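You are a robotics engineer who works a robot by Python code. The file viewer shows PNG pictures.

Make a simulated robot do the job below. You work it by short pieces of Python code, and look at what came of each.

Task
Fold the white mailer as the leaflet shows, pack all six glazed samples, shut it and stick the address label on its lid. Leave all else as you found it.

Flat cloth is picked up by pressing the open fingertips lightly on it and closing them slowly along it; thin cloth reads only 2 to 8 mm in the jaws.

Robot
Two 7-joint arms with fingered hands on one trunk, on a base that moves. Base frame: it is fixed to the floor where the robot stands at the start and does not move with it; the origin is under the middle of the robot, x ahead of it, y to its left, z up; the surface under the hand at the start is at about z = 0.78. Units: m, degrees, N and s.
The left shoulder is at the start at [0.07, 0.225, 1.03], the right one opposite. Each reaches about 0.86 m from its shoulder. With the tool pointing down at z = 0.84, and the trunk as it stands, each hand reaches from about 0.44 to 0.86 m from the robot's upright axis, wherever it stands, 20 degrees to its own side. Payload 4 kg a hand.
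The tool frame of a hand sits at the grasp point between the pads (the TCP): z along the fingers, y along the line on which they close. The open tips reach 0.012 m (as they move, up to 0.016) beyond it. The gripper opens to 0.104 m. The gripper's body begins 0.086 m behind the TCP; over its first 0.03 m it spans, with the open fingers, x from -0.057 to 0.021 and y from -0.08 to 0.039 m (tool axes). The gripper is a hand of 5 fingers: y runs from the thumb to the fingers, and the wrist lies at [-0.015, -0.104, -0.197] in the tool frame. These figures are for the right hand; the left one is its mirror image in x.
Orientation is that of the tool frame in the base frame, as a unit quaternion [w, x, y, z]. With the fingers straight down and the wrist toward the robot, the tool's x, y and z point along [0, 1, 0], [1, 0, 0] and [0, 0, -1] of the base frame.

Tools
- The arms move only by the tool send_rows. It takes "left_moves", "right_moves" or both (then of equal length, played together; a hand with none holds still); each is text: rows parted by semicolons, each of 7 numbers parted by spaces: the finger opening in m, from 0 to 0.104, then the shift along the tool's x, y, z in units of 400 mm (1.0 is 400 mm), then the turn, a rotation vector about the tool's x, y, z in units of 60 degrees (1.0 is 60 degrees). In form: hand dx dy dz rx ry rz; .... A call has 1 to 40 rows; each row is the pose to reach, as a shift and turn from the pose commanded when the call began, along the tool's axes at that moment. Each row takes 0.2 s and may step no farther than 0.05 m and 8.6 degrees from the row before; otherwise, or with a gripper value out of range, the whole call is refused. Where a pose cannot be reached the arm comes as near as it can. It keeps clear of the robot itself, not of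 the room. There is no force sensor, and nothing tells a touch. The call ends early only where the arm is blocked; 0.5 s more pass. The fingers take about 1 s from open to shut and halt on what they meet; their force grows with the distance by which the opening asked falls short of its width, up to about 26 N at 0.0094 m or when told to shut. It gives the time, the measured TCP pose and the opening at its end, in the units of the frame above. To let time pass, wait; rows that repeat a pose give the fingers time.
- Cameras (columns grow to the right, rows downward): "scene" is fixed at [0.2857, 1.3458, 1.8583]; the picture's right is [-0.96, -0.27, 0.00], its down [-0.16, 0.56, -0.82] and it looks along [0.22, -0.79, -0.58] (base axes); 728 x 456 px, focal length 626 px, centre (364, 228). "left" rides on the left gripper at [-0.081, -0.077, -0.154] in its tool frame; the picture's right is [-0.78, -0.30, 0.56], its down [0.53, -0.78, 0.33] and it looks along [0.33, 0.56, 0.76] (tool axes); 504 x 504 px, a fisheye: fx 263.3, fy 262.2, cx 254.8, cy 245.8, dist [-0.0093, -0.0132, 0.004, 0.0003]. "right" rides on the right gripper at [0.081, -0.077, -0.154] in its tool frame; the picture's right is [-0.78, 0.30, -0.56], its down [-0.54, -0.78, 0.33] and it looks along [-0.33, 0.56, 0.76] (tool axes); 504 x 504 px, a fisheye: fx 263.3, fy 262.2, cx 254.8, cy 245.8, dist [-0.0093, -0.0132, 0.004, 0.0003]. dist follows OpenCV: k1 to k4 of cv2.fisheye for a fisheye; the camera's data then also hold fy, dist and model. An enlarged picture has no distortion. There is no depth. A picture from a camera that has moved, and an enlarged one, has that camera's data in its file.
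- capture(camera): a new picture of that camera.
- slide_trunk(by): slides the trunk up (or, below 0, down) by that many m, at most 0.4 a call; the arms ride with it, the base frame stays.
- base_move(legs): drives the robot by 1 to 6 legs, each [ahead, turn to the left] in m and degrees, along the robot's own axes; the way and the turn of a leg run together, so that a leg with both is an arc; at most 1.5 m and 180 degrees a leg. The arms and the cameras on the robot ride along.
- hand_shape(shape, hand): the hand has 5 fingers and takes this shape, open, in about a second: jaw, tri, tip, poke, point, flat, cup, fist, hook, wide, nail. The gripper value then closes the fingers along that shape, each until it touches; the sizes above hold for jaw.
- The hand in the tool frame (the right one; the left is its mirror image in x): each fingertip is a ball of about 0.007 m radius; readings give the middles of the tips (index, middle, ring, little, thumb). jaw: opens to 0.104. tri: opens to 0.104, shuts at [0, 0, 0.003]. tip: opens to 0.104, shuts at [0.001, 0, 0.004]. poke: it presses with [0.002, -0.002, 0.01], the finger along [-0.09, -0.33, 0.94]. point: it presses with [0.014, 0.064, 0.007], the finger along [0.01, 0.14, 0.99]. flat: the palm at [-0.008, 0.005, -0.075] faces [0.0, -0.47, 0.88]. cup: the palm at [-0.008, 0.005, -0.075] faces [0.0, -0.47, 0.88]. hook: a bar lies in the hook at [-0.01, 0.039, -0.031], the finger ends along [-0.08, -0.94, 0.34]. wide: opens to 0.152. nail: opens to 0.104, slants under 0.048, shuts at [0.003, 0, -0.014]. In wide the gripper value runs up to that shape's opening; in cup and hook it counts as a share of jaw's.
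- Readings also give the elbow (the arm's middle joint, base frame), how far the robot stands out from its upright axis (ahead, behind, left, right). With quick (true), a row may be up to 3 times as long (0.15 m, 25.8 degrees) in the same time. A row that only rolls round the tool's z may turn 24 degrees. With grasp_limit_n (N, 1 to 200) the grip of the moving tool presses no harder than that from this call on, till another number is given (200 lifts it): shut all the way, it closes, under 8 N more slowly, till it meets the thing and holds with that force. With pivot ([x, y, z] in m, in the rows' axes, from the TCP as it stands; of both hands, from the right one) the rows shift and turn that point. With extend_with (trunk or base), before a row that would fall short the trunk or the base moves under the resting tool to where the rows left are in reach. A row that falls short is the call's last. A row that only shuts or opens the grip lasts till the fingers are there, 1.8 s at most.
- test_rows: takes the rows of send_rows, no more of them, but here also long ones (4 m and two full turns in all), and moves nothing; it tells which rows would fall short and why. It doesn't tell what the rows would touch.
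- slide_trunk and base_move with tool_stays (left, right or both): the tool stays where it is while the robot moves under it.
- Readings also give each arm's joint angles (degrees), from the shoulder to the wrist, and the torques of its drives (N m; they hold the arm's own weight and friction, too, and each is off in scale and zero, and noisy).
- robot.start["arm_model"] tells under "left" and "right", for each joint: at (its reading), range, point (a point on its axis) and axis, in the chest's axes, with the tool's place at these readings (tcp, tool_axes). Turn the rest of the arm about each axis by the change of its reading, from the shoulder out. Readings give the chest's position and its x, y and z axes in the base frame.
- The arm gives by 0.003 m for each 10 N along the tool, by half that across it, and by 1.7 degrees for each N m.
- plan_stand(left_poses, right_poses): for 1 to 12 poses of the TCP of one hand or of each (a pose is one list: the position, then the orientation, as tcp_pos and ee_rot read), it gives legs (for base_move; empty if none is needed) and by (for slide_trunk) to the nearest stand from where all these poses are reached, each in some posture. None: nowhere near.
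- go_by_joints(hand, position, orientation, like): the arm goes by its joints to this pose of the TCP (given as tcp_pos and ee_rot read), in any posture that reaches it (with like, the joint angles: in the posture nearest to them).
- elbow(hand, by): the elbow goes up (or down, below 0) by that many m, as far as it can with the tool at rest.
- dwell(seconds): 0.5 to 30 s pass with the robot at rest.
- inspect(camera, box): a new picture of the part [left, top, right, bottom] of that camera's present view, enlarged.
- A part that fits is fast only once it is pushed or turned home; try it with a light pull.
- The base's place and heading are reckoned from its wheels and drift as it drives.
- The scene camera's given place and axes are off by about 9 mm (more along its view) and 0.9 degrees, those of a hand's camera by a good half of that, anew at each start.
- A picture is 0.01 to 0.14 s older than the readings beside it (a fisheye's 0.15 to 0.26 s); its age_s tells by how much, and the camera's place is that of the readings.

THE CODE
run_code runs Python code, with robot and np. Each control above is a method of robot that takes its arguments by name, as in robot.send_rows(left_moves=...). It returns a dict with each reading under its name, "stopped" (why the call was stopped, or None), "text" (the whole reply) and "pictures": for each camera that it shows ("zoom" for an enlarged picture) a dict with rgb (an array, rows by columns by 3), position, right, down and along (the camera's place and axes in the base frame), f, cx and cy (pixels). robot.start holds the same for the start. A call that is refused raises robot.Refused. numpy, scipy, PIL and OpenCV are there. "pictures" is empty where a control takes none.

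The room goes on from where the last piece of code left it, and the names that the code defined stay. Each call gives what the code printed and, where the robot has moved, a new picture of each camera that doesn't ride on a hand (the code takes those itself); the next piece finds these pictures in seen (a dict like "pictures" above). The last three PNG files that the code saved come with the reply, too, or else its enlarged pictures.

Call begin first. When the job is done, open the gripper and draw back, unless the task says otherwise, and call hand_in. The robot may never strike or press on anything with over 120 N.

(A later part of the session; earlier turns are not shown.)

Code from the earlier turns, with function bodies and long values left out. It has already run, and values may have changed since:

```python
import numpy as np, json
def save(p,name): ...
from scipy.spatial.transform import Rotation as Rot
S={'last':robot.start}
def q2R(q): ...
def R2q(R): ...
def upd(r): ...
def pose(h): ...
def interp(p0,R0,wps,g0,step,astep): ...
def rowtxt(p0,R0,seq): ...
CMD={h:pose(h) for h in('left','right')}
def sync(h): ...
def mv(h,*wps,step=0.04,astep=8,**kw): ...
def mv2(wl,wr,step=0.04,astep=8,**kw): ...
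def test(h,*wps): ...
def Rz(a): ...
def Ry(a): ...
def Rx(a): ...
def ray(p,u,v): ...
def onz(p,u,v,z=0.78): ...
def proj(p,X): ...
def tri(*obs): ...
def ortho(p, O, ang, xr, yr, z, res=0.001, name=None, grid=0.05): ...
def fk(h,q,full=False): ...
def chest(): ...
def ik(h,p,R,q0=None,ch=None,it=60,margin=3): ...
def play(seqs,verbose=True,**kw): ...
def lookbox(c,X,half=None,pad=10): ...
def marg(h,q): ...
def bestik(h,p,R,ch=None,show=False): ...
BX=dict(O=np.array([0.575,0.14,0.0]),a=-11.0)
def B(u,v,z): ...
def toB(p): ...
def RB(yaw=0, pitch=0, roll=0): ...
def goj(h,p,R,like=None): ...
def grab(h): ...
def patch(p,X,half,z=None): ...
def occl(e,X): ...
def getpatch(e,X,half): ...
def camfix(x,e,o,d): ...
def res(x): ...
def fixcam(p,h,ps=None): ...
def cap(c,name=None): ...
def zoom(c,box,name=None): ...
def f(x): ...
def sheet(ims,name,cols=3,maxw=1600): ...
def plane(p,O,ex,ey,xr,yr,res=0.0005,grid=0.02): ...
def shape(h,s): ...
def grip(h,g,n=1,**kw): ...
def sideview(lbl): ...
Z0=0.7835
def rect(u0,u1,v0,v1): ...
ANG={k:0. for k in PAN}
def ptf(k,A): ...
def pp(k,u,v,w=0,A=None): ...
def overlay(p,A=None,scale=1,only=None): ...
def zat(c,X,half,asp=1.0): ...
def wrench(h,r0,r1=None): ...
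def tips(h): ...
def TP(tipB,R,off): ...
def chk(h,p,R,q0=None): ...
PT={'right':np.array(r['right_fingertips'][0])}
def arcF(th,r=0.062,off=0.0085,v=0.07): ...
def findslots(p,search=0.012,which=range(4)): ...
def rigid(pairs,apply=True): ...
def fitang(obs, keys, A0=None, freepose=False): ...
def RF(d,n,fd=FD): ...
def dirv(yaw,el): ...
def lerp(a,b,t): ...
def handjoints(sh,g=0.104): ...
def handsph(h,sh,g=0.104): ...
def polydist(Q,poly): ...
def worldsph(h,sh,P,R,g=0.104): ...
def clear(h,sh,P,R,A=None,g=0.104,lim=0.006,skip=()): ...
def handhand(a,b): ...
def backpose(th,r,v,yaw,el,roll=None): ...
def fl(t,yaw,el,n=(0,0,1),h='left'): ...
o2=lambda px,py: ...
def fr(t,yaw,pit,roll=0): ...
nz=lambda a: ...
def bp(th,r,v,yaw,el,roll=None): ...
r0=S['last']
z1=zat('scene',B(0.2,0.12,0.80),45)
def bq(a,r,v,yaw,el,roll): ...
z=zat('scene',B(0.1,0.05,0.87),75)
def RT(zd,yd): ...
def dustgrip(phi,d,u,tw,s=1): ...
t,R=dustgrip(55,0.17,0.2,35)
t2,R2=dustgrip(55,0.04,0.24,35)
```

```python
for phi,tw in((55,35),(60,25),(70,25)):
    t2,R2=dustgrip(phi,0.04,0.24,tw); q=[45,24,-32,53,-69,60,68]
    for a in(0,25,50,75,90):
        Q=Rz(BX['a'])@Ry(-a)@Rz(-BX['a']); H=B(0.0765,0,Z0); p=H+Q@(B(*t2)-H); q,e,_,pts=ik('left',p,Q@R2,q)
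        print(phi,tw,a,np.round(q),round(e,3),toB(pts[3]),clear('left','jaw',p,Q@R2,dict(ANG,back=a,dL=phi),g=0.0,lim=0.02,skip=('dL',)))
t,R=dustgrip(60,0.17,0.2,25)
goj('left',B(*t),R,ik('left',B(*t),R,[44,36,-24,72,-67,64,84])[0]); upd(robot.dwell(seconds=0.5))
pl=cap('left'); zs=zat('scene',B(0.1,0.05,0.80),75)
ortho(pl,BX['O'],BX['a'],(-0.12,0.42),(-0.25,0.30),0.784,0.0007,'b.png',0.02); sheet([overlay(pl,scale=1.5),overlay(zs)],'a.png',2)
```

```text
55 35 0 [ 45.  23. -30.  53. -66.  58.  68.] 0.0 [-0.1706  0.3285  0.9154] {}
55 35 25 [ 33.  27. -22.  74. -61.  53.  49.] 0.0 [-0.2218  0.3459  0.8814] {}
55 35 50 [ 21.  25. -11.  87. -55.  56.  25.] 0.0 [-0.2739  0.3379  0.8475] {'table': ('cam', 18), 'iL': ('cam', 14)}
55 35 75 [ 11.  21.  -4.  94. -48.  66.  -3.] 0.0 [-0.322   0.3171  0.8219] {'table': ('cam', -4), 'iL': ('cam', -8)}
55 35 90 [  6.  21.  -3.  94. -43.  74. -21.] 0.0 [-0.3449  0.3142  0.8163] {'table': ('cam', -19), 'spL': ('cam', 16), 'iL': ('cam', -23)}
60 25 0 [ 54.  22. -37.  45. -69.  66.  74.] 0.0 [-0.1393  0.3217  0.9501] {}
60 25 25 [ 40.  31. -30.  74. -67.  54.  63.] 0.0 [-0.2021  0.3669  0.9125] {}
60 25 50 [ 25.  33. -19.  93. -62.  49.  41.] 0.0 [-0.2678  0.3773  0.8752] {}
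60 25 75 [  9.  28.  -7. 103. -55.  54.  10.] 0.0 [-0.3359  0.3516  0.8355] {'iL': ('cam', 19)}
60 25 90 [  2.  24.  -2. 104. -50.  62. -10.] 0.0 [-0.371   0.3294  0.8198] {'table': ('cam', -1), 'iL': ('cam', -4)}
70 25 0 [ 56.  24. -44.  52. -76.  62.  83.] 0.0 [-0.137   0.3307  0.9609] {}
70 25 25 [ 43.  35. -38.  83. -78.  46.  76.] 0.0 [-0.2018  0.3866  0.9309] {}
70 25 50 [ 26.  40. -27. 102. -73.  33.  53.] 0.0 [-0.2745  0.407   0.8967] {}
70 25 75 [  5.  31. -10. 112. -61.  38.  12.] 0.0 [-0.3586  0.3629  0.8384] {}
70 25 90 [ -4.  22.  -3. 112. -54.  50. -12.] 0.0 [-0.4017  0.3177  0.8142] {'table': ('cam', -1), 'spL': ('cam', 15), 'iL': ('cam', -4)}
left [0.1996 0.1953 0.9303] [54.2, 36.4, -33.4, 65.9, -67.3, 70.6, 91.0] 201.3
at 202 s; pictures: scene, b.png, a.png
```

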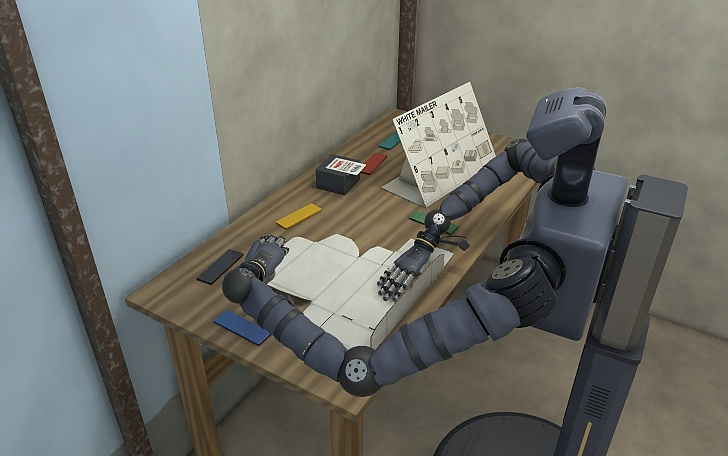

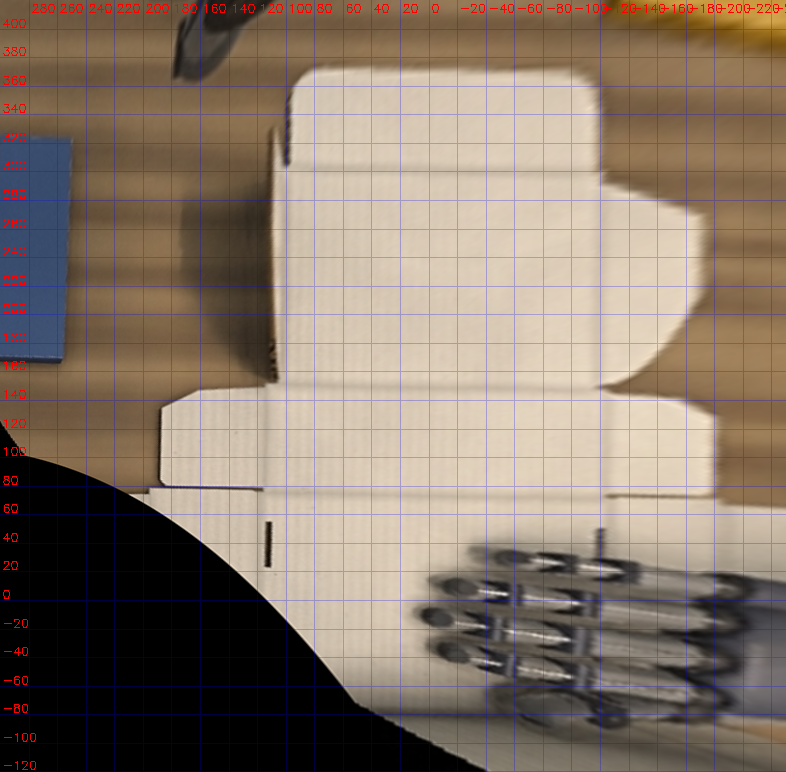

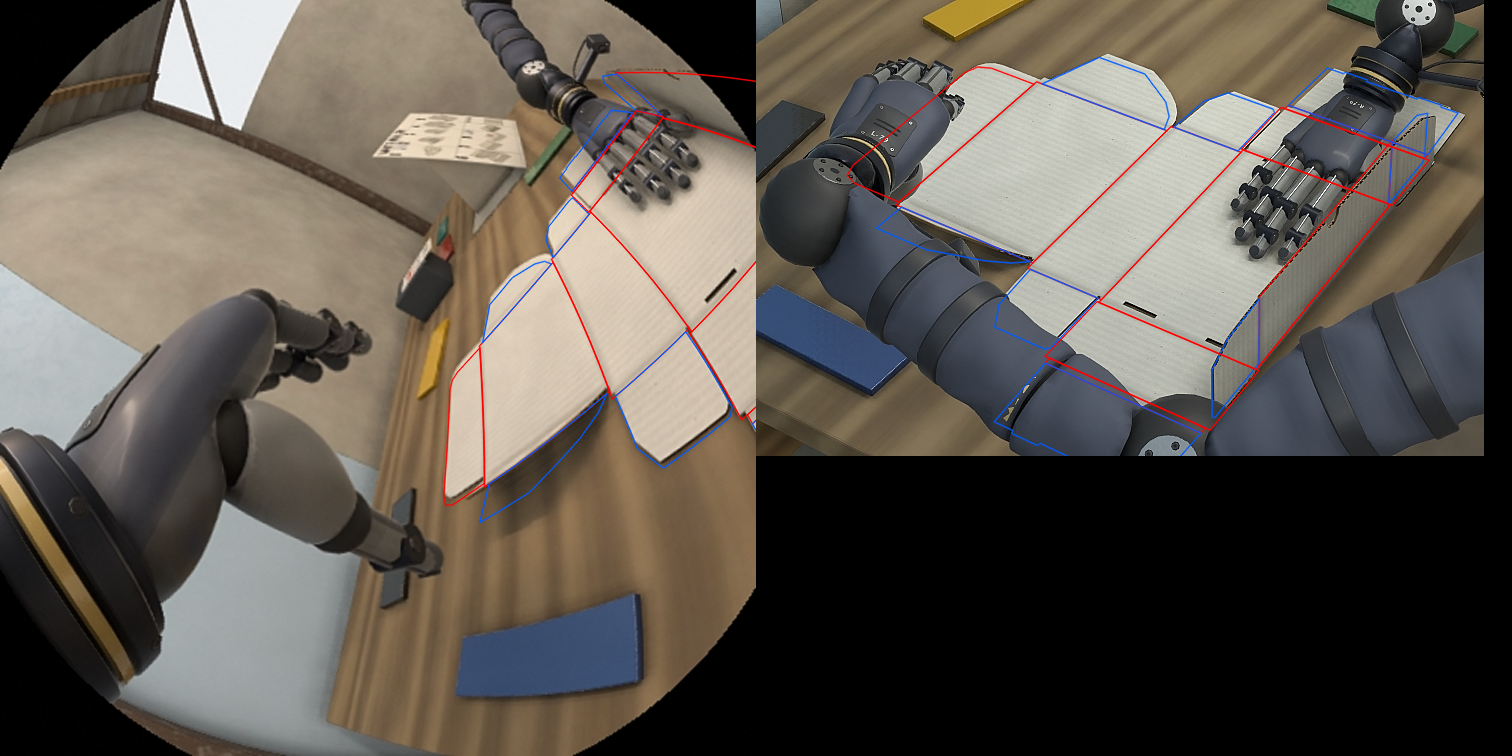

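```python
rigid([((.0405,.116),o2(268,544)),((.153,.118),o2(266,384)),((.0405,-.116),o2(600,549)),((.304,.1105),o2(283,166)),((.304,-.1105),o2(604,172))])
ANG['dL']=44
_,R2=dustgrip(60,0.04,0.24,25)
mv('left',(B(*dustgrip(50,0.11,0.225,25)[0]),R2,0.044)); grip('left',0.044,2,verbose=False)
mv('left',(B(*dustgrip(52,0.07,0.238,25)[0]),R2),(B(*dustgrip(58,0.04,0.24,25)[0]),R2),step=0.01)
print(tips('left')); p1=cap('left')
grip('left',0.0,grasp_limit_n=18); print(tips('left'))
sheet([overlay(p1,scale=1.5),overlay(cap('left'),dict(ANG,dL=58),scale=1.5)],'a.png',2)
```

```text
n 5 shift mm [-2.9515 -3.0568] turn -1.18 resid mm 3.0
left at [0.8364 0.2453 0.8682] err [-0.0016 -0.0008  0.0004] aerr 0.1 gap 0.0557 t 202.7 q [54.6, 28.7, -35.4, 52.5, -67.6, 70.7, 80.0]
left at [0.8384 0.1943 0.8207] err [-0.     -0.0001  0.0033] aerr 0.1 gap 0.0439 t 205.9 q [54.2, 21.1, -37.3, 44.5, -68.8, 66.7, 74.0]
[[0.2353 0.103  0.8296]
 [0.2516 0.1061 0.8367]
 [0.2645 0.1115 0.8464]
 [0.2734 0.1183 0.8618]
 [0.2424 0.155  0.8038]]
left at [0.8389 0.1948 0.8212] err [0.0005 0.0004 0.0038] aerr 0.1 gap 0.0013 t 208.7 q [54.3, 21.1, -37.2, 44.3, -68.8, 66.8, 73.9]
[[0.2358 0.1289 0.8167]
 [0.2502 0.1327 0.8229]
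 [0.2661 0.1378 0.8312]
 [0.2742 0.1444 0.847 ]
 [0.2406 0.1411 0.8132]]
at 209 s; pictures: scene, a.png
```

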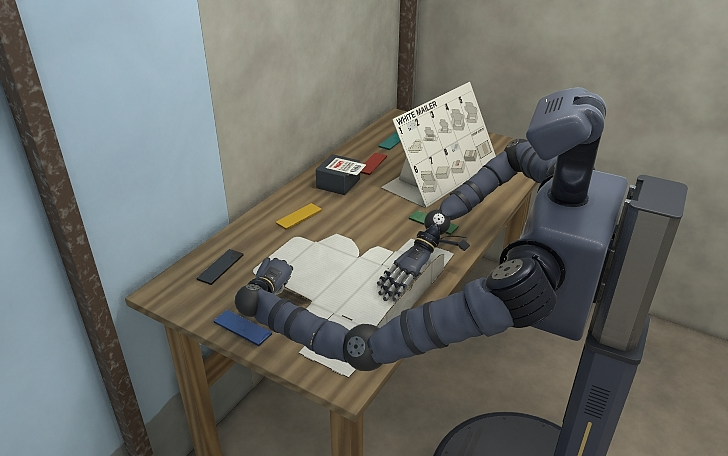

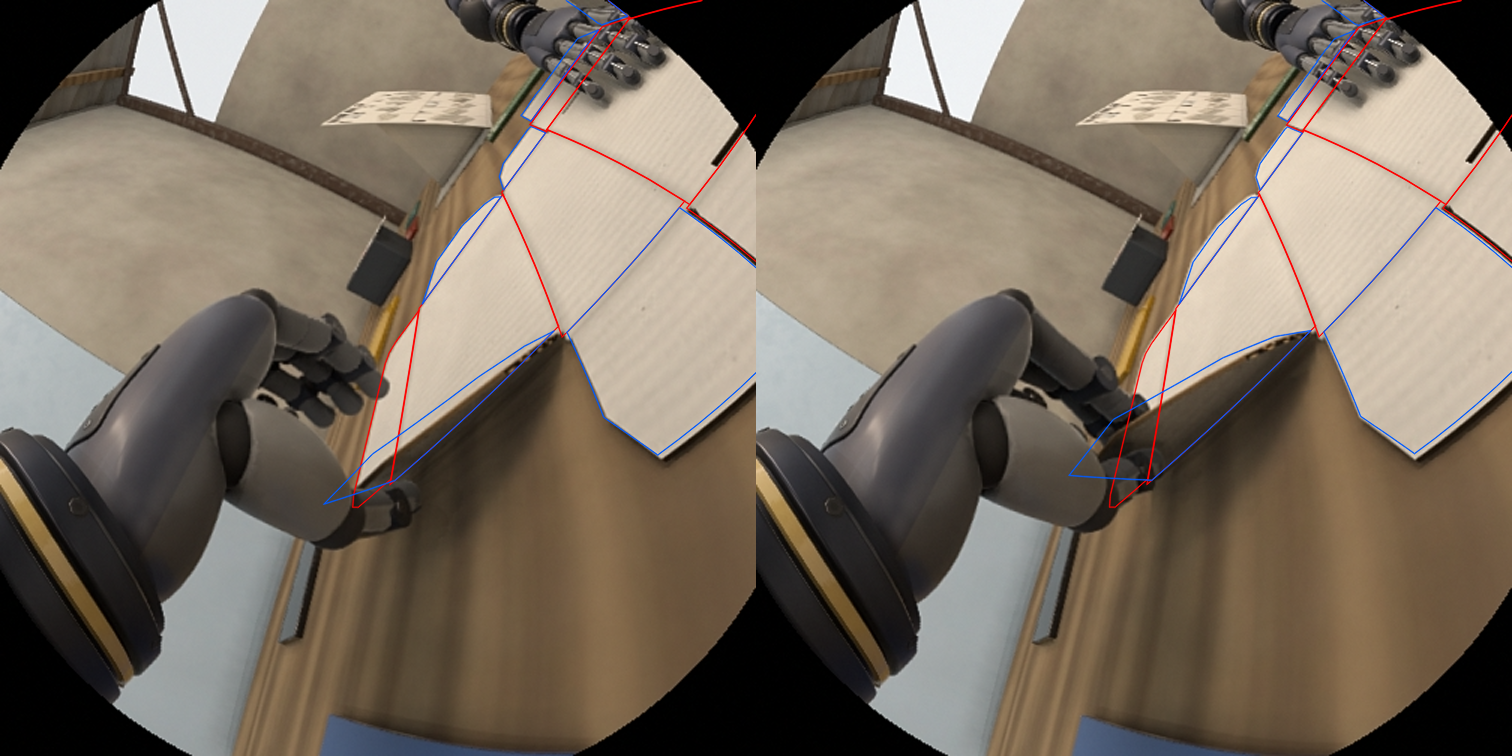

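```python
def about(p,R,H,ax,a):
    Q=Rot.from_rotvec(np.radians(a)*(Rz(BX['a'])@np.array(ax,float))).as_matrix(); H=B(*H); return H+Q@(p-H),Q@R
sync('left'); pg,Rg=CMD['left']; HB=(0.0765,0,Z0)
mv('left',*[about(pg,Rg,HB,(0,-1,0),a) for a in range(3,37,3)],step=0.01); z1=zat('scene',B(0.1,0.05,0.87),75); z1=overlay(z1,dict(ANG,back=36,dL=52))
mv('left',*[about(pg,Rg,HB,(0,-1,0),a) for a in range(39,73,3)],step=0.01); z2=zat('scene',B(0.1,0.05,0.89),75); print(toB(S['last']['left_elbow']))
sheet([z1,overlay(z2,dict(ANG,back=72,dL=52))],'a.png',2)
```

```text
left at [0.7865 0.2091 0.9081] err [-0.0011 -0.0008 -0.0022] aerr 0.2 gap 0.0 t 211.7 q [33.3, 30.8, -23.1, 83.7, -67.1, 53.0, 55.2]
left at [0.6959 0.2349 0.9478] err [ 0.     -0.002  -0.0032] aerr 0.5 gap 0.0 t 214.6 q [10.3, 26.8, -6.3, 102.8, -58.2, 55.5, 16.0]
[-0.3303  0.3378  0.8309]
at 215 s; pictures: scene, a.png
```

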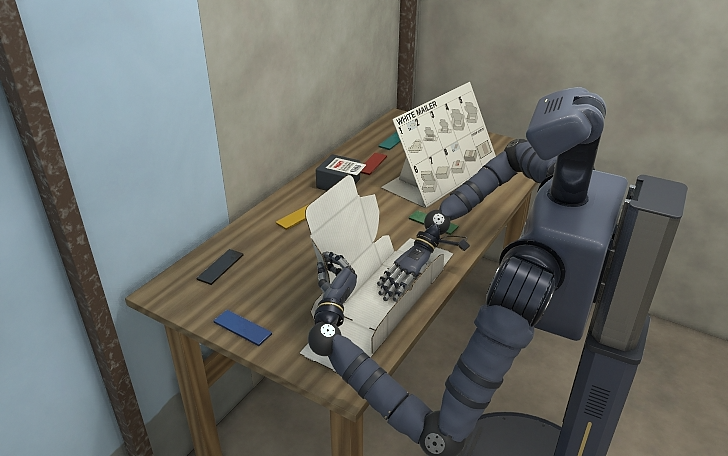

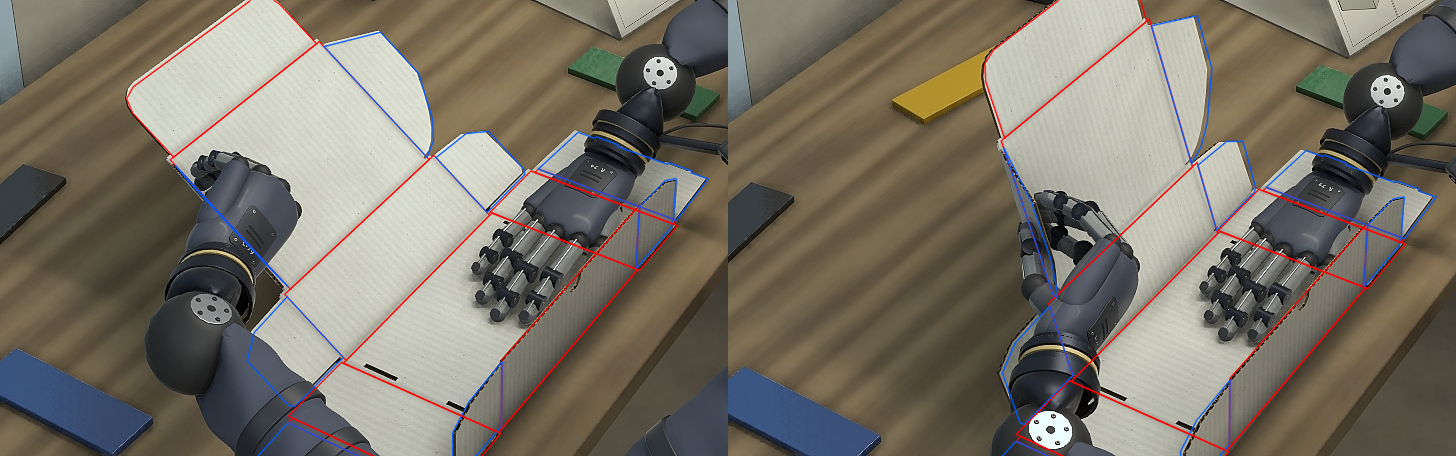

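```python
mv('left',*[about(pg,Rg,HB,(0,-1,0),a) for a in range(68,35,-4)],step=0.012)
grip('left',0.044,3,verbose=False)
p,R=CMD['left']; mv('left',(p-R[:,2]*0.06+Rz(BX['a'])@[0,0.02,0],R),(p-R[:,2]*0.08+Rz(BX['a'])@[0,0.07,0.04],R),step=0.015)
upd(robot.dwell(seconds=1))
z2=zat('scene',B(0.1,0.05,0.87),75); pl=cap('left')
sheet([overlay(z2,dict(ANG,back=35,dL=44)),overlay(pl,dict(ANG,back=35,dL=44),scale=1.5)],'a.png',2)
```

```text
left at [0.787  0.2086 0.9062] err [-0.0006 -0.0013 -0.0041] aerr 0.2 gap 0.0 t 216.8 q [33.5, 31.2, -23.9, 83.4, -66.4, 52.5, 55.1]
left at [0.7558 0.3287 0.9799] err [-0.0002 -0.0014 -0.0012] aerr 0.2 gap 0.0438 t 222.0 q [27.2, 47.9, -12.1, 93.6, -55.1, 59.4, 60.0]
at 223 s; pictures: scene, a.png
```

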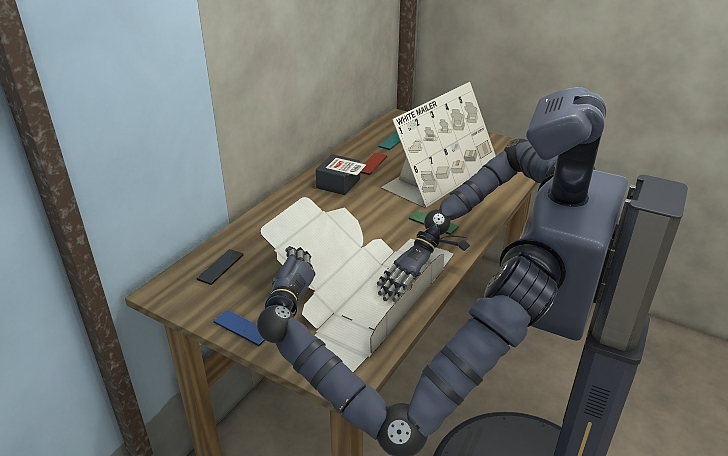

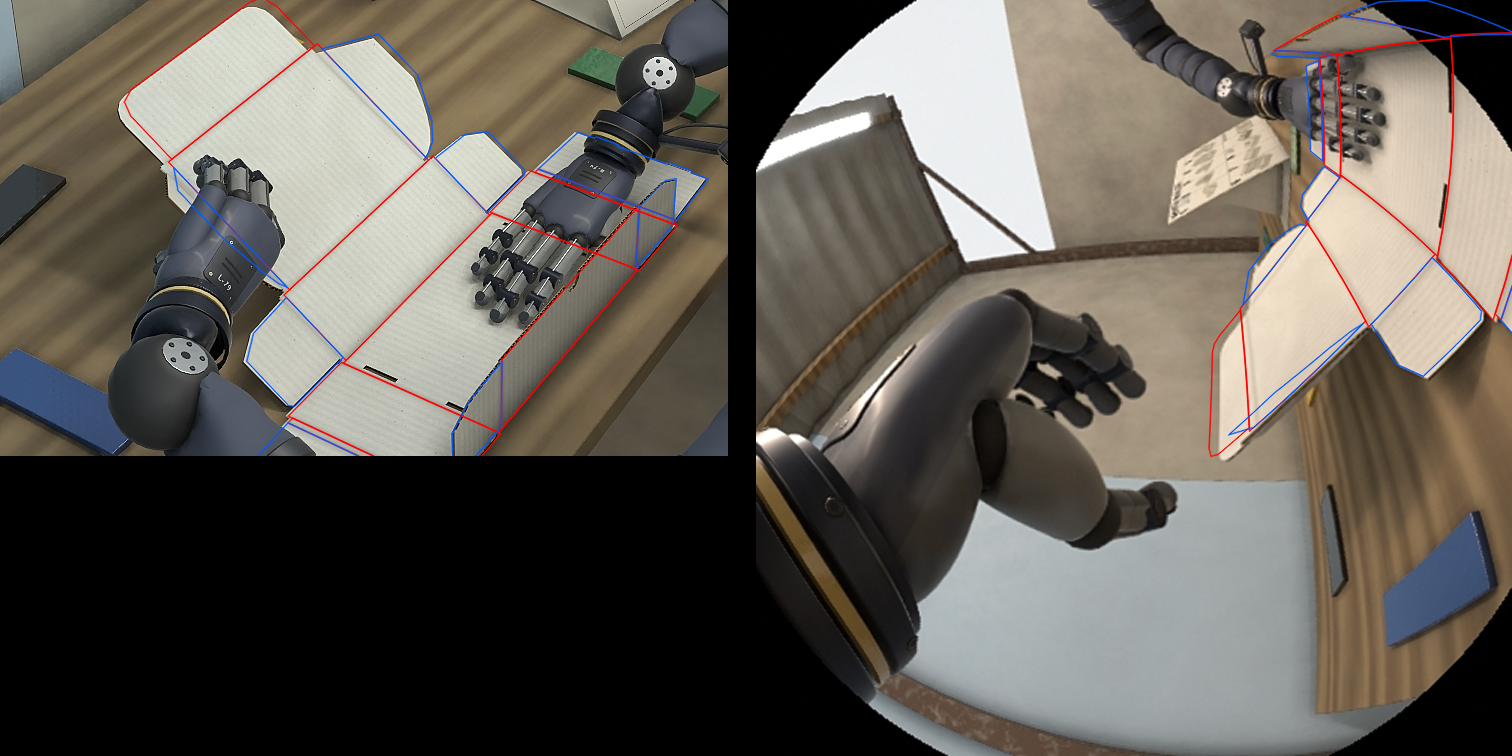

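```python
ANG.update(back=35,lid=-3,dL=40)
def bp(th,r,v,yaw,el,roll=None,off=0.0085):
    Q=Ry(-th); t=Q@np.array([r,v,-off])+[0.0765,0,Z0]
    return fl(t,yaw,el,nz(th if roll is None else roll))
PATH=[(35,bp(35,0.13,0.215,-70,12,35,0.03)),(35,bp(35,0.13,0.13,-74,10,35,0.03)),(35,bp(35,0.128,0.06,-77,9,35,0.03)),(45,bp(45,0.125,0.05,-82,3,45,0.012)),(70,bp(70,0.105,0.04,-92,0,70)),(90,bp(90,0.095,0.04,-96,0)),(115,bp(115,0.09,0.04,-96,4)),(138,bp(138,0.09,0.04,-95,7))]
q=[44,22,-20,37,121,-56,81.]
for th,(p,R) in PATH:
    q=chk('left',p,R,q); print('    ',th,clear('left','flat',p,R,dict(ANG,back=th),lim=0.015),handhand(('left','flat',p,R),('right','flat',*pose('right'))))
print(clear('right','flat',*pose('right'),dict(ANG,back=138,lid=8),lim=0.015))
```

```text
left [  49.   28.  -16.   31.  120. -100.   47.] e 0.000 a 0.0 marg 15 elbow [-0.1685  0.3562  0.9419] wrist [0.1123 0.4723 0.8772]
     35 {} ('ringD', 'ringD', 266)
left [ 45.  21. -15.  40. 118. -95.  50.] e 0.000 a 0.0 marg 20 elbow [-0.1684  0.323   0.9157] wrist [0.1301 0.3941 0.8676]
     35 {'eBL': ('litM', 6)} ('litD', 'ringD', 200)
left [ 44.  15. -16.  44. 116. -92.  51.] e 0.000 a 0.0 marg 23 elbow [-0.1634  0.2913  0.9034] wrist [0.1423 0.3279 0.8617]
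     35 {'back': ('litP', 1), 'lid': ('thD', -1), 'eBL': ('palm', 1), 'dL': ('thD', -2)} ('litD', 'ringD', 153)
left [ 44.  16. -17.  45. 121. -98.  42.] e 0.000 a 0.0 marg 17 elbow [-0.1641  0.2926  0.9033] wrist [0.1427 0.3236 0.8651]
     45 {'back': ('litD', -6), 'lid': ('idxP', -10), 'eBL': ('litP', -1), 'dL': ('thM', -10)} ('litD', 'ringD', 140)
left [  45.   20.  -30.   47.  129. -106.   16.] e 0.000 a 0.0 marg 9 elbow [-0.1656  0.3121  0.9121] wrist [0.1423 0.3143 0.871 ]
     70 {'back': ('litD', -5), 'lid': ('thD', -6), 'eBL': ('palm', -4), 'dL': ('thM', -8)} ('ringD', 'litD', 115)
left [  44.   25.  -38.   54.  131. -105.   -5.] e 0.000 a 0.0 marg 10 elbow [-0.1791  0.3369  0.9139] wrist [0.1281 0.3119 0.875 ]
     90 {'back': ('ringD', -3), 'lid': ('thD', -9), 'eBL': ('litP', 3), 'dL': ('thD', -9)} ('ringD', 'ringD', 97)
left [ 39.  33. -40.  70. 126. -96. -25.] e 0.000 a 0.0 marg 19 elbow [-0.2144  0.3732  0.9097] wrist [0.0894 0.311  0.8907]
     115 {'back': ('ringD', -3), 'lid': ('thD', -9), 'eBL': ('litP', 4), 'dL': ('thD', -9)} ('ringD', 'ringD', 77)
left [ 33.  38. -39.  81. 119. -88. -44.] e 0.000 a 0.0 marg 27 elbow [-0.2473  0.3943  0.904 ] wrist [0.0513 0.3098 0.8918]
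     138 {'back': ('ringD', -2), 'lid': ('thD', -7), 'eBL': ('litP', 6), 'dL': ('thD', -7)} ('ringD', 'midD', 58)
{'table': ('ringD', -1), 'base': ('ringD', -4), 'front': ('thD', 8), 'back': ('palm', -3), 'lid': ('palm', 1), 'eFR': ('thB', 14), 'eBR': ('palm', -4), 'dR': ('palm', 2), 'sR': ('thB', 8)}
at 223 s; pictures: none, as the robot has not moved
```

```python
p,R=fl((0.17,0.25,0.92),-68,12,nz(30))
goj('left',p,R,ik('left',p,R,[40,30,-16,50,120,-95,47])[0]); shape('left','flat')
mv('left',bp(35,0.13,0.215,-68,12,28,0.03),bp(35,0.13,0.13,-74,10,28,0.03),bp(35,0.128,0.06,-77,9,28,0.03),step=0.015,astep=4)
z1=zat('scene',B(0.1,0.05,0.87),75); r0=S['last']
mv('left',bp(45,0.125,0.05,-82,3,38,0.012),bp(57,0.116,0.045,-87,1,49,0.01),bp(70,0.106,0.04,-92,0,62),bp(80,0.10,0.04,-94,0,72),bp(90,0.095,0.04,-96,0,82),step=0.007,astep=2.5)
z2=zat('scene',B(0.1,0.05,0.89),75); print(wrench('left',r0))
sheet([z1,overlay(z2,dict(ANG,back=90,lid=0))],'a.png',2)
```

```text
Traceback (most recent call last):
  File "code50", line 3, in <module>
    goj('left',p,R,ik('left',p,R,[40,30,-16,50,120,-95,47])[0]); shape('left','flat')
    ~~~^^^^^^^^^^^^^^^^^^^^^^^^^^^^^^^^^^^^^^^^^^^^^^^^^^^^^^^^
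  File "code12", line 10, in goj
    r=upd(robot.go_by_joints(hand=h,position=[float(x) for x in p],orientation=R2q(R),**kw)); sync(h)
          ~~~~~~~~~~~~~~~~~~^^^^^^^^^^^^^^^^^^^^^^^^^^^^^^^^^^^^^^^^^^^^^^^^^^^^^^^^^^^^^^^
Refused: it found no way there; nothing moved
at 223 s; pictures: scene
```

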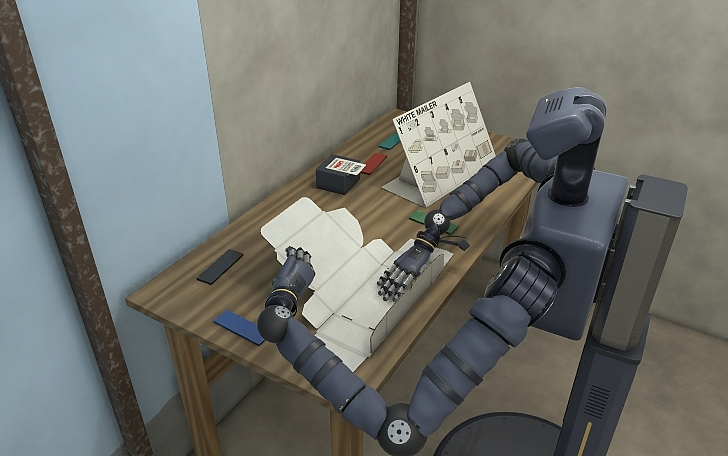

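```python
p0,R0_=CMD['left']; mv('left',(B(0.10,0.33,1.03),R0_))
p,R=fl((0.15,0.27,0.96),-62,14,nz(25))
goj('left',p,R,ik('left',p,R,[40,30,-16,50,120,-95,47])[0]); shape('left','flat')
mv('left',bp(35,0.13,0.215,-68,12,28,0.03),step=0.03,astep=5)
mv('left',bp(35,0.13,0.13,-74,10,28,0.03),bp(35,0.128,0.06,-77,9,28,0.03),step=0.015,astep=4)
z1=zat('scene',B(0.1,0.05,0.87),75); r0=S['last']
mv('left',bp(45,0.125,0.05,-82,3,38,0.012),bp(57,0.116,0.045,-87,1,49,0.01),bp(70,0.106,0.04,-92,0,62),bp(80,0.10,0.04,-94,0,72),bp(90,0.095,0.04,-96,0,82),step=0.007,astep=2.5)
z2=zat('scene',B(0.1,0.05,0.89),75); print(wrench('left',r0))
sheet([z1,overlay(z2,dict(ANG,back=90,lid=0))],'a.png',2)
```

```text
left at [0.7625 0.4259 1.0279] err [ 0.0023  0.0013 -0.0021] aerr 0.2 gap 0.0438 t 224.2 q [29.2, 55.3, -4.6, 85.4, -47.3, 71.5, 59.4]
Traceback (most recent call last):
  File "code51", line 4, in <module>
    goj('left',p,R,ik('left',p,R,[40,30,-16,50,120,-95,47])[0]); shape('left','flat')
    ~~~^^^^^^^^^^^^^^^^^^^^^^^^^^^^^^^^^^^^^^^^^^^^^^^^^^^^^^^^
  File "code12", line 10, in goj
    r=upd(robot.go_by_joints(hand=h,position=[float(x) for x in p],orientation=R2q(R),**kw)); sync(h)
          ~~~~~~~~~~~~~~~~~~^^^^^^^^^^^^^^^^^^^^^^^^^^^^^^^^^^^^^^^^^^^^^^^^^^^^^^^^^^^^^^^
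Refused: it found no way there; nothing moved
at 224 s; pictures: scene
```

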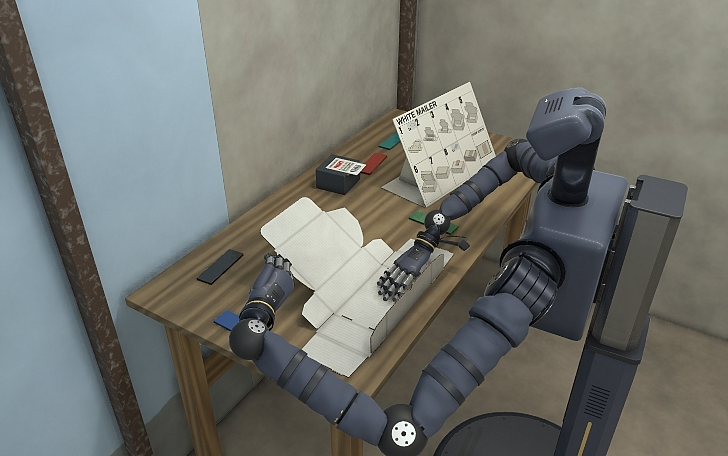

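```python
def fkw(h,q):
    c,C=chest(); P,R=fk(h,q); return C@P+c,C@R
def pathcheck(h,sh,qs,n=8):
    for a,b in zip(qs[:-1],qs[1:]):
        for s in np.linspace(0,1,n+1)[1:]:
            q=np.array(a)*(1-s)+np.array(b)*s; P,R=fkw(h,q); N,W,r=worldsph(h,sh,P,R)
            print(np.round(q),toB(P),'low %.3f'%(W[:,2]-r).min(),clear(h,sh,P,R,lim=0.03))
def gojq(h,qs):
    for q in qs: goj(h,*fkw(h,q),q)
qa=np.array(S['last']['left_joint angles']); p,R=fl((0.15,0.27,0.96),-62,14,nz(25)); qe=ik('left',p,R,[40,30,-16,50,120,-95,47])[0]
qs=[qa,[35,50,-8,80,-40,0,60],[40,48,-10,70,120,-10,55],qe]
pathcheck('left','jaw',qs,4)
```

```text
[ 31.  54.  -5.  84. -45.  54.  60.] [0.1559 0.3639 1.0621] low 0.189 {}
[ 32.  53.  -6.  83. -44.  36.  60.] [0.1966 0.413  1.0903] low 0.198 {}
[ 34.  51.  -7.  81. -42.  18.  60.] [0.2211 0.4729 1.1072] low 0.210 {}
[ 35.  50.  -8.  80. -40.   0.  60.] [0.2282 0.5367 1.1102] low 0.222 {}
[36. 50. -8. 78.  0. -2. 59.] [0.2354 0.5311 1.1037] low 0.231 {}
[38. 49. -9. 75. 40. -5. 58.] [0.2403 0.5225 1.1047] low 0.228 {}
[ 39.  48. -10.  72.  80.  -8.  56.] [0.2407 0.5158 1.1177] low 0.224 {}
[ 40.  48. -10.  70. 120. -10.  55.] [0.2348 0.521  1.1416] low 0.221 {}
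[ 38.  46.  -7.  71. 121. -29.  63.] [0.2293 0.4542 1.1191] low 0.212 {}
[ 37.  44.  -4.  72. 121. -48.  71.] [0.2039 0.3928 1.0972] low 0.204 {}
[ 35.  41.  -1.  72. 122. -67.  79.] [0.1614 0.3417 1.0757] low 0.194 {}
[ 33.  39.   2.  73. 122. -86.  88.] [0.1057 0.3053 1.0536] low 0.180 {}
at 224 s; pictures: none, as the robot has not moved
```

```python
gojq('left',qs[1:]); shape('left','flat')
mv('left',bp(35,0.13,0.215,-68,12,28,0.03),step=0.03,astep=5)
mv('left',bp(35,0.13,0.13,-74,10,28,0.03),bp(35,0.128,0.06,-77,9,28,0.03),step=0.015,astep=4)
z1=zat('scene',B(0.1,0.05,0.87),75); r0=S['last']
mv('left',bp(45,0.125,0.05,-82,3,38,0.012),bp(57,0.116,0.045,-87,1,49,0.01),bp(70,0.106,0.04,-92,0,62),bp(80,0.10,0.04,-94,0,72),bp(90,0.095,0.04,-96,0,82),step=0.007,astep=2.5)
z2=zat('scene',B(0.1,0.05,0.89),75); print(wrench('left',r0))
sheet([z1,overlay(z2,dict(ANG,back=90,lid=0))],'a.png',2)
```

```text
left [0.2284 0.5364 1.1107] [34.9, 50.0, -7.9, 80.1, -40.8, 0.0, 60.8] 226.5
left [0.2336 0.5211 1.1412] [39.4, 46.6, -7.4, 70.1, 115.1, -11.5, 57.7] 230.7
left [0.1055 0.3046 1.0541] [33.3, 39.2, 1.9, 73.2, 122.4, -86.0, 87.2] 233.1
left at [0.7908 0.3396 0.9226] err [-0.0003  0.001  -0.0011] aerr 0.2 gap 0.0961 t 235.5 q [44.5, 26.3, -6.9, 38.3, 115.6, -96.7, 57.8]
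left at [0.7532 0.1999 0.9185] err [-0.001   0.0004 -0.0008] aerr 0.2 gap 0.0961 t 238.1 q [43.1, 13.7, -10.4, 44.1, 112.3, -92.1, 58.7]
left at [0.6196 0.2473 0.9011] err [ 0.0001 -0.0007  0.    ] aerr 0.6 gap 0.0961 t 244.0 q [41.6, 20.8, -26.4, 54.0, 124.1, -109.4, 6.4]
[ 0.7574 -4.903   5.9658]
at 244 s; pictures: scene, a.png
```

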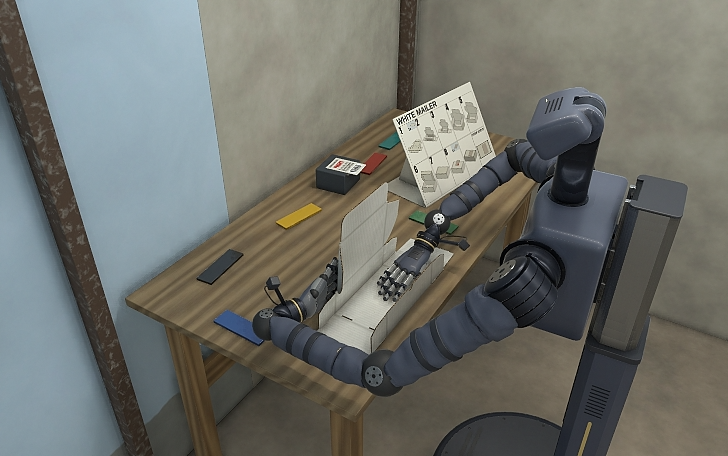

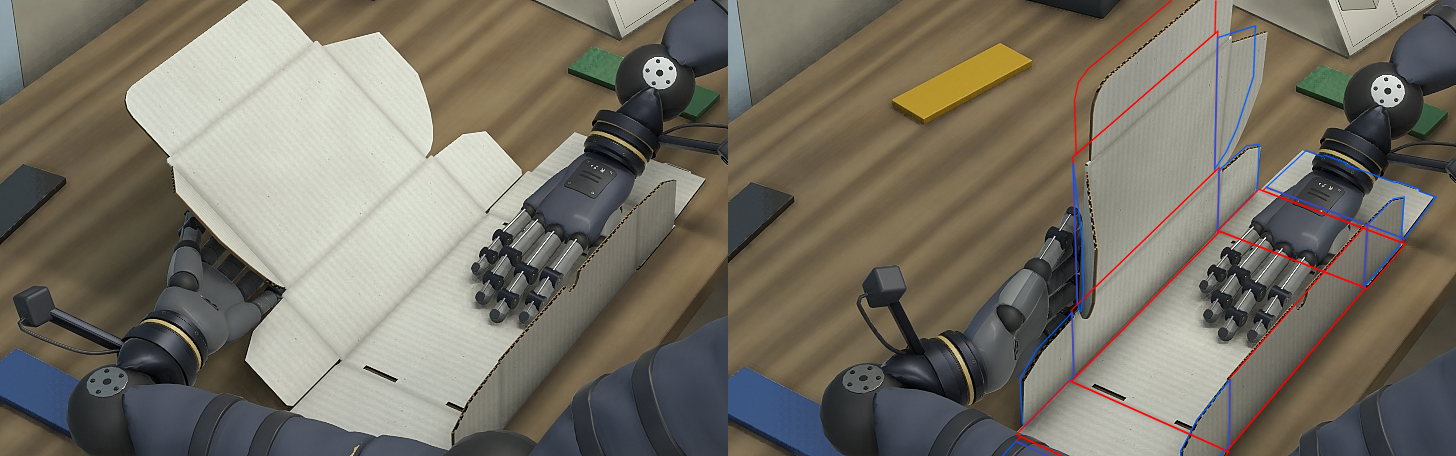

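```python
def bseq(th):
    return bp(th,np.interp(th,[90,115],[0.095,0.088]),0.04,-95.5,np.interp(th,[90,140],[0,7]),th-8,0.007)
mv('left',*[bseq(t) for t in range(94,141,4)],step=0.008,astep=4)
z1=zat('scene',B(0.0,0.05,0.87),75); print(tips('left')[:3],tips('right')[:3])
mv('left',*[bseq(t) for t in range(134,77,-6)],step=0.012,astep=6); upd(robot.dwell(seconds=1.5))
z2=zat('scene',B(0.1,0.05,0.89),75)
sheet([overlay(z1,dict(ANG,back=140,lid=5)),overlay(z2,dict(ANG,back=90,lid=0))],'a.png',2)
```

```text
left at [0.5641 0.268  0.8165] err [0.002  0.     0.0026] aerr 1.3 gap 0.0961 t 249.4 q [27.7, 28.7, -22.8, 79.1, 109.8, -99.5, -33.9]
[[0.0022 0.0524 0.8692]
 [0.0165 0.0418 0.8516]
 [0.0314 0.0524 0.8355]] [[-0.0274 -0.0033  0.7886]
 [-0.0038  0.0062  0.7866]
 [ 0.0175 -0.0042  0.7892]]
left at [0.6373 0.2426 0.9116] err [-0.0004  0.0011 -0.0001] aerr 0.2 gap 0.0961 t 253.8 q [44.2, 19.3, -27.3, 48.0, 126.1, -110.1, 15.1]
at 255 s; pictures: scene, a.png
```

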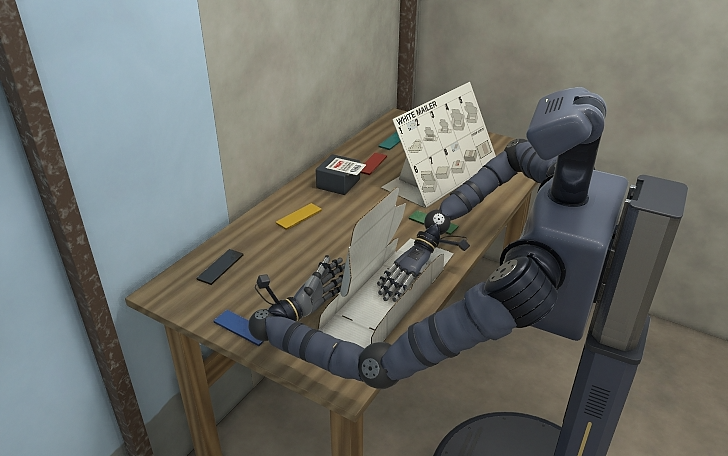

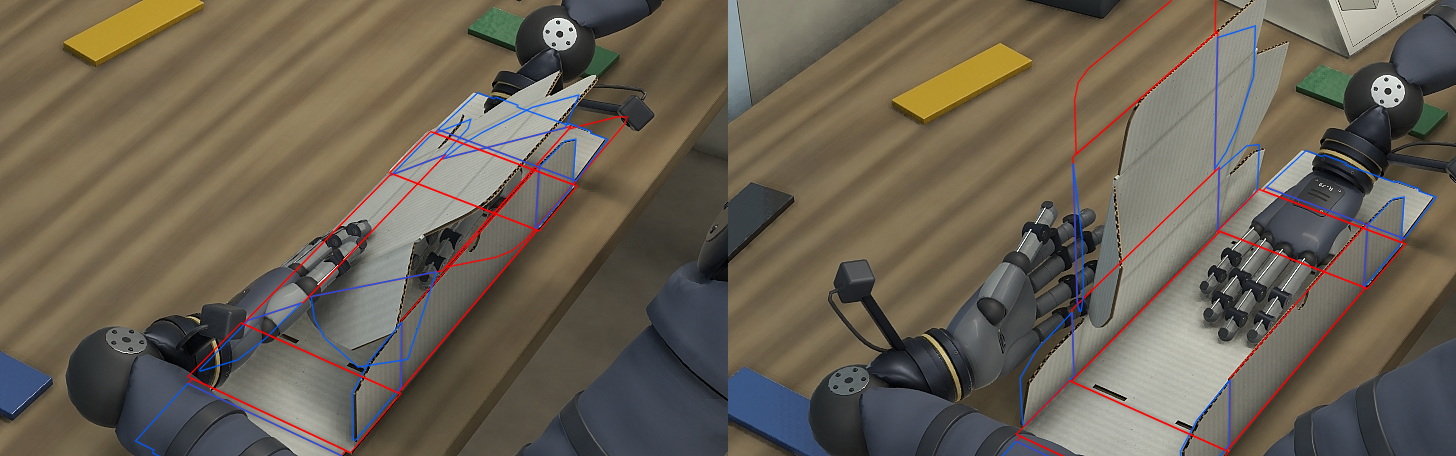

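```python
mv('left',fl((0.13,0.2,0.885),-80,3,nz(80)),fl((0.10,0.25,0.93),-70,10,nz(100)),step=0.03)
def ptp(h,t,yaw,pit,roll=0):
    R=RB(yaw,pit,roll); return (TP(t,R,PT[h]),R)
mv('left',ptp('left',(0.02,0.25,0.95),-75,25)); shape('left','point'); upd(robot.dwell(seconds=0.5))
pl=cap('left'); zs=zat('scene',B(0.03,0.0,0.90),95)
rigid(findslots(pl)+findslots(zs))
ANG.update(back=95,lid=8)
sheet([overlay(pl,scale=1.5),overlay(zs)],'a.png',2)
def earpt(k,phi,r=0.058,z=0.832,off=0.0085):
    su=-1 if k[1]=='F' else 1; sv=1 if k[2]=='L' else -1; a=np.radians(phi)
    e=np.array([-su*np.sin(a),sv*np.cos(a)]); m=np.array([su*np.cos(a),sv*np.sin(a)])
    q=np.array([su*0.0755,sv*0.118])+e*r+m*off; return (q[0],q[1],z)
for k,yaws in(('eFL',(-90,-90)),('eBL',(-92,-72))):
    q=None
    for phi in(-10,0,30,60,90,115,133):
        p,R=ptp('left',earpt(k,phi),np.interp(phi,[0,133],yaws),38); q=chk('left',p,R,q); print('   ',k,phi,clear('left','point',p,R,dict(ANG,**{k:max(phi,0)}),lim=0.008))
```

```text
left at [0.6532 0.4163 0.935 ] err [0.001  0.0003 0.0005] aerr 0.2 gap 0.0961 t 257.7 q [31.4, 47.1, -11.6, 71.6, 124.5, -99.2, -1.8]
left at [0.6765 0.4304 0.9208] err [0.0004 0.0008 0.0008] aerr 0.1 gap 0.0961 t 260.2 q [26.8, 48.3, -0.3, 88.3, 108.8, -94.4, -63.3]
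n 3 shift mm [ 2.7282 -0.6186] turn 0.52 resid mm 1.3
left [  3.  44.  -5.  93. 119. -89. -88.] e 0.000 a 0.0 marg 26 elbow [-0.3757  0.4239  0.8845] wrist [-0.0651  0.4286  0.8804]
    eFL -10 {'eFL': ('idxM', 7)}
left [  6.  46.  -9.  91. 121. -88. -89.] e 0.000 a 0.0 marg 27 elbow [-0.3656  0.4293  0.8909] wrist [-0.0552  0.431   0.8804]
    eFL 0 {'eFL': ('idxM', -2)}
left [ 13.  44. -13.  85. 120. -88. -89.] e 0.000 a 0.0 marg 27 elbow [-0.3355  0.4241  0.8912] wrist [-0.025   0.4274  0.8804]
    eFL 30 {'eFL': ('idxD', 0)}
left [ 18.  41. -17.  82. 119. -87. -88.] e 0.000 a 0.0 marg 28 elbow [-0.3112  0.4133  0.8879] wrist [-0.0007  0.4093  0.8804]
    eFL 60 {'eFL': ('idxD', 0)}
left [ 21.  39. -19.  83. 117. -85. -86.] e 0.000 a 0.0 marg 30 elbow [-0.2987  0.4011  0.8815] wrist [0.0113 0.3815 0.8804]
    eFL 90 {'eFL': ('idxD', 0)}
left [ 20.  37. -20.  86. 115. -82. -84.] e 0.000 a 0.0 marg 33 elbow [-0.2989  0.3927  0.8743] wrist [0.0095 0.3561 0.8804]
    eFL 115 {'eFL': ('idxD', 0)}
left [ 18.  36. -20.  89. 113. -80. -82.] e 0.000 a 0.0 marg 35 elbow [-0.305   0.3885  0.8688] wrist [0.0015 0.3396 0.8804]
    eFL 133 {'eFL': ('idxD', 0)}
left [  51.   27.  -29.   35.  112. -101. -103.] e 0.000 a 0.0 marg 14 elbow [-0.1628  0.3523  0.945 ] wrist [0.1317 0.4274 0.8804]
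    eBL -10 {}
left [  49.   30.  -32.   40.  117.  -99. -101.] e 0.000 a 0.0 marg 16 elbow [-0.1763  0.366   0.9408] wrist [0.1217 0.4298 0.8804]
    eBL 0 {'eBL': ('idxD', 3)}
left [ 36.  37. -26.  60. 119. -90. -93.] e 0.000 a 0.0 marg 25 elbow [-0.2358  0.395   0.9114] wrist [0.0715 0.4285 0.8804]
    eBL 30 {'eBL': ('idxD', 3)}
left [ 24.  39. -19.  75. 117. -83. -87.] e 0.000 a 0.0 marg 32 elbow [-0.2834  0.4019  0.8889] wrist [0.027  0.4109 0.8804]
    eBL 60 {'eBL': ('idxD', 2)}
left [ 16.  37. -14.  86. 112. -76. -81.] e 0.000 a 0.0 marg 39 elbow [-0.3154  0.3946  0.8702] wrist [-0.0052  0.3821  0.8804]
    eBL 90 {'eBL': ('idxD', 0)}
left [ 12.  34. -12.  92. 107. -71. -76.] e 0.000 a 0.0 marg 44 elbow [-0.3287  0.3814  0.8565] wrist [-0.0201  0.3547  0.8804]
    eBL 115 {'eBL': ('idxD', -2)}
left [ 11.  32. -12.  95. 103. -68. -73.] e 0.000 a 0.0 marg 47 elbow [-0.3312  0.3696  0.8478] wrist [-0.0241  0.336   0.8804]
    eBL 133 {'eBL': ('idxD', -2)}
at 262 s; pictures: scene, a.png
```

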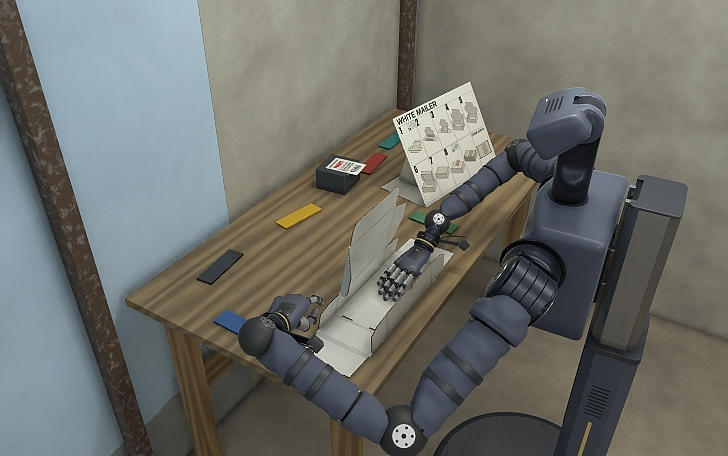

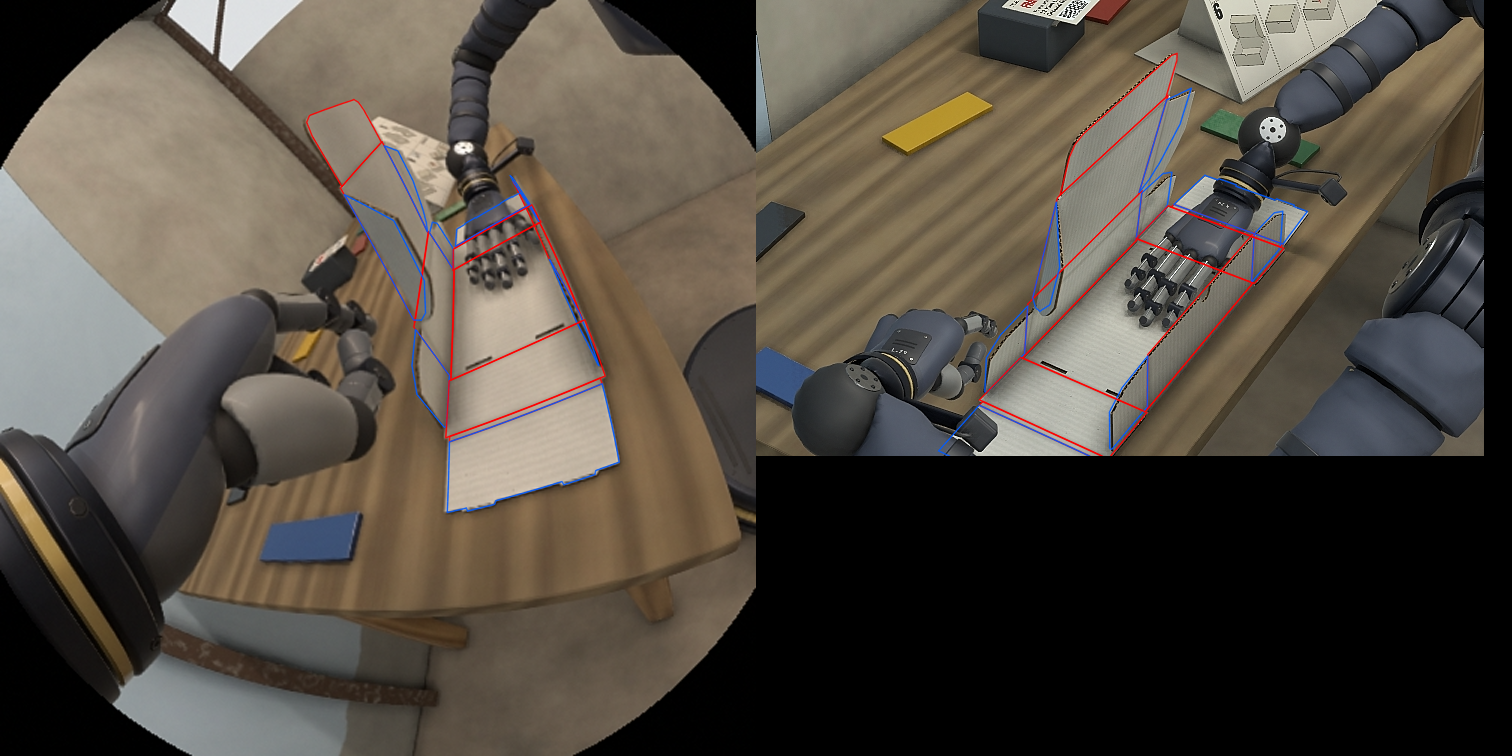

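```python
def foldear(h,k,top=133,yaws=(-90,-90),pit=38,start=-12,r=0.058,pre=None):
    s=1 if h=='left' else -1
    f=lambda phi,off=0.007,rr=r:ptp(h,earpt(k,phi,rr,0.832,off),s*np.interp(phi,[0,133],yaws),pit)
    if pre is None: pre=[f(start,0.012,0.105)]
    mv(h,*pre,f(start,0.008),step=0.025,astep=6,verbose=False)
    mv(h,*[f(a) for a in list(np.arange(start+6,top,7))+[top]],step=0.009,astep=4)
    p1=cap(h); tp=tips(h)[0]; print('tip',tp,'aim',earpt(k,top,r,0.832,0.007))
    mv(h,*[f(a,0.011) for a in np.arange(top-10,60,-12)],f(62,0.03,0.07),step=0.013,verbose=False); upd(robot.dwell(seconds=0.8))
    return p1,cap(h)
mv('left',ptp('left',(0.09,0.25,0.87),-85,35),step=0.03)
p1,p2=foldear('left','eBL',yaws=(-88,-72))
sheet([overlay(p1,dict(ANG,eBL=133),scale=1.5),overlay(p2,dict(ANG,eBL=88),scale=1.5)],'a.png',2)
```

```text
left at [0.7505 0.4008 0.83  ] err [-0.0016  0.0002 -0.0001] aerr 0.4 gap 0.0001 t 263.1 q [46.9, 33.3, -12.5, 42.7, 103.5, -105.1, -94.0]
left at [0.635  0.2663 0.7989] err [-0.0006  0.0071  0.0096] aerr 0.8 gap 0.0961 t 269.4 q [11.4, 28.0, -6.2, 95.0, 99.3, -73.6, -71.6]
tip [0.0248 0.0927 0.8364] aim (np.float64(0.028307496785650612), np.float64(0.08356357102770928), 0.832)
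at 273 s; pictures: scene, a.png
```

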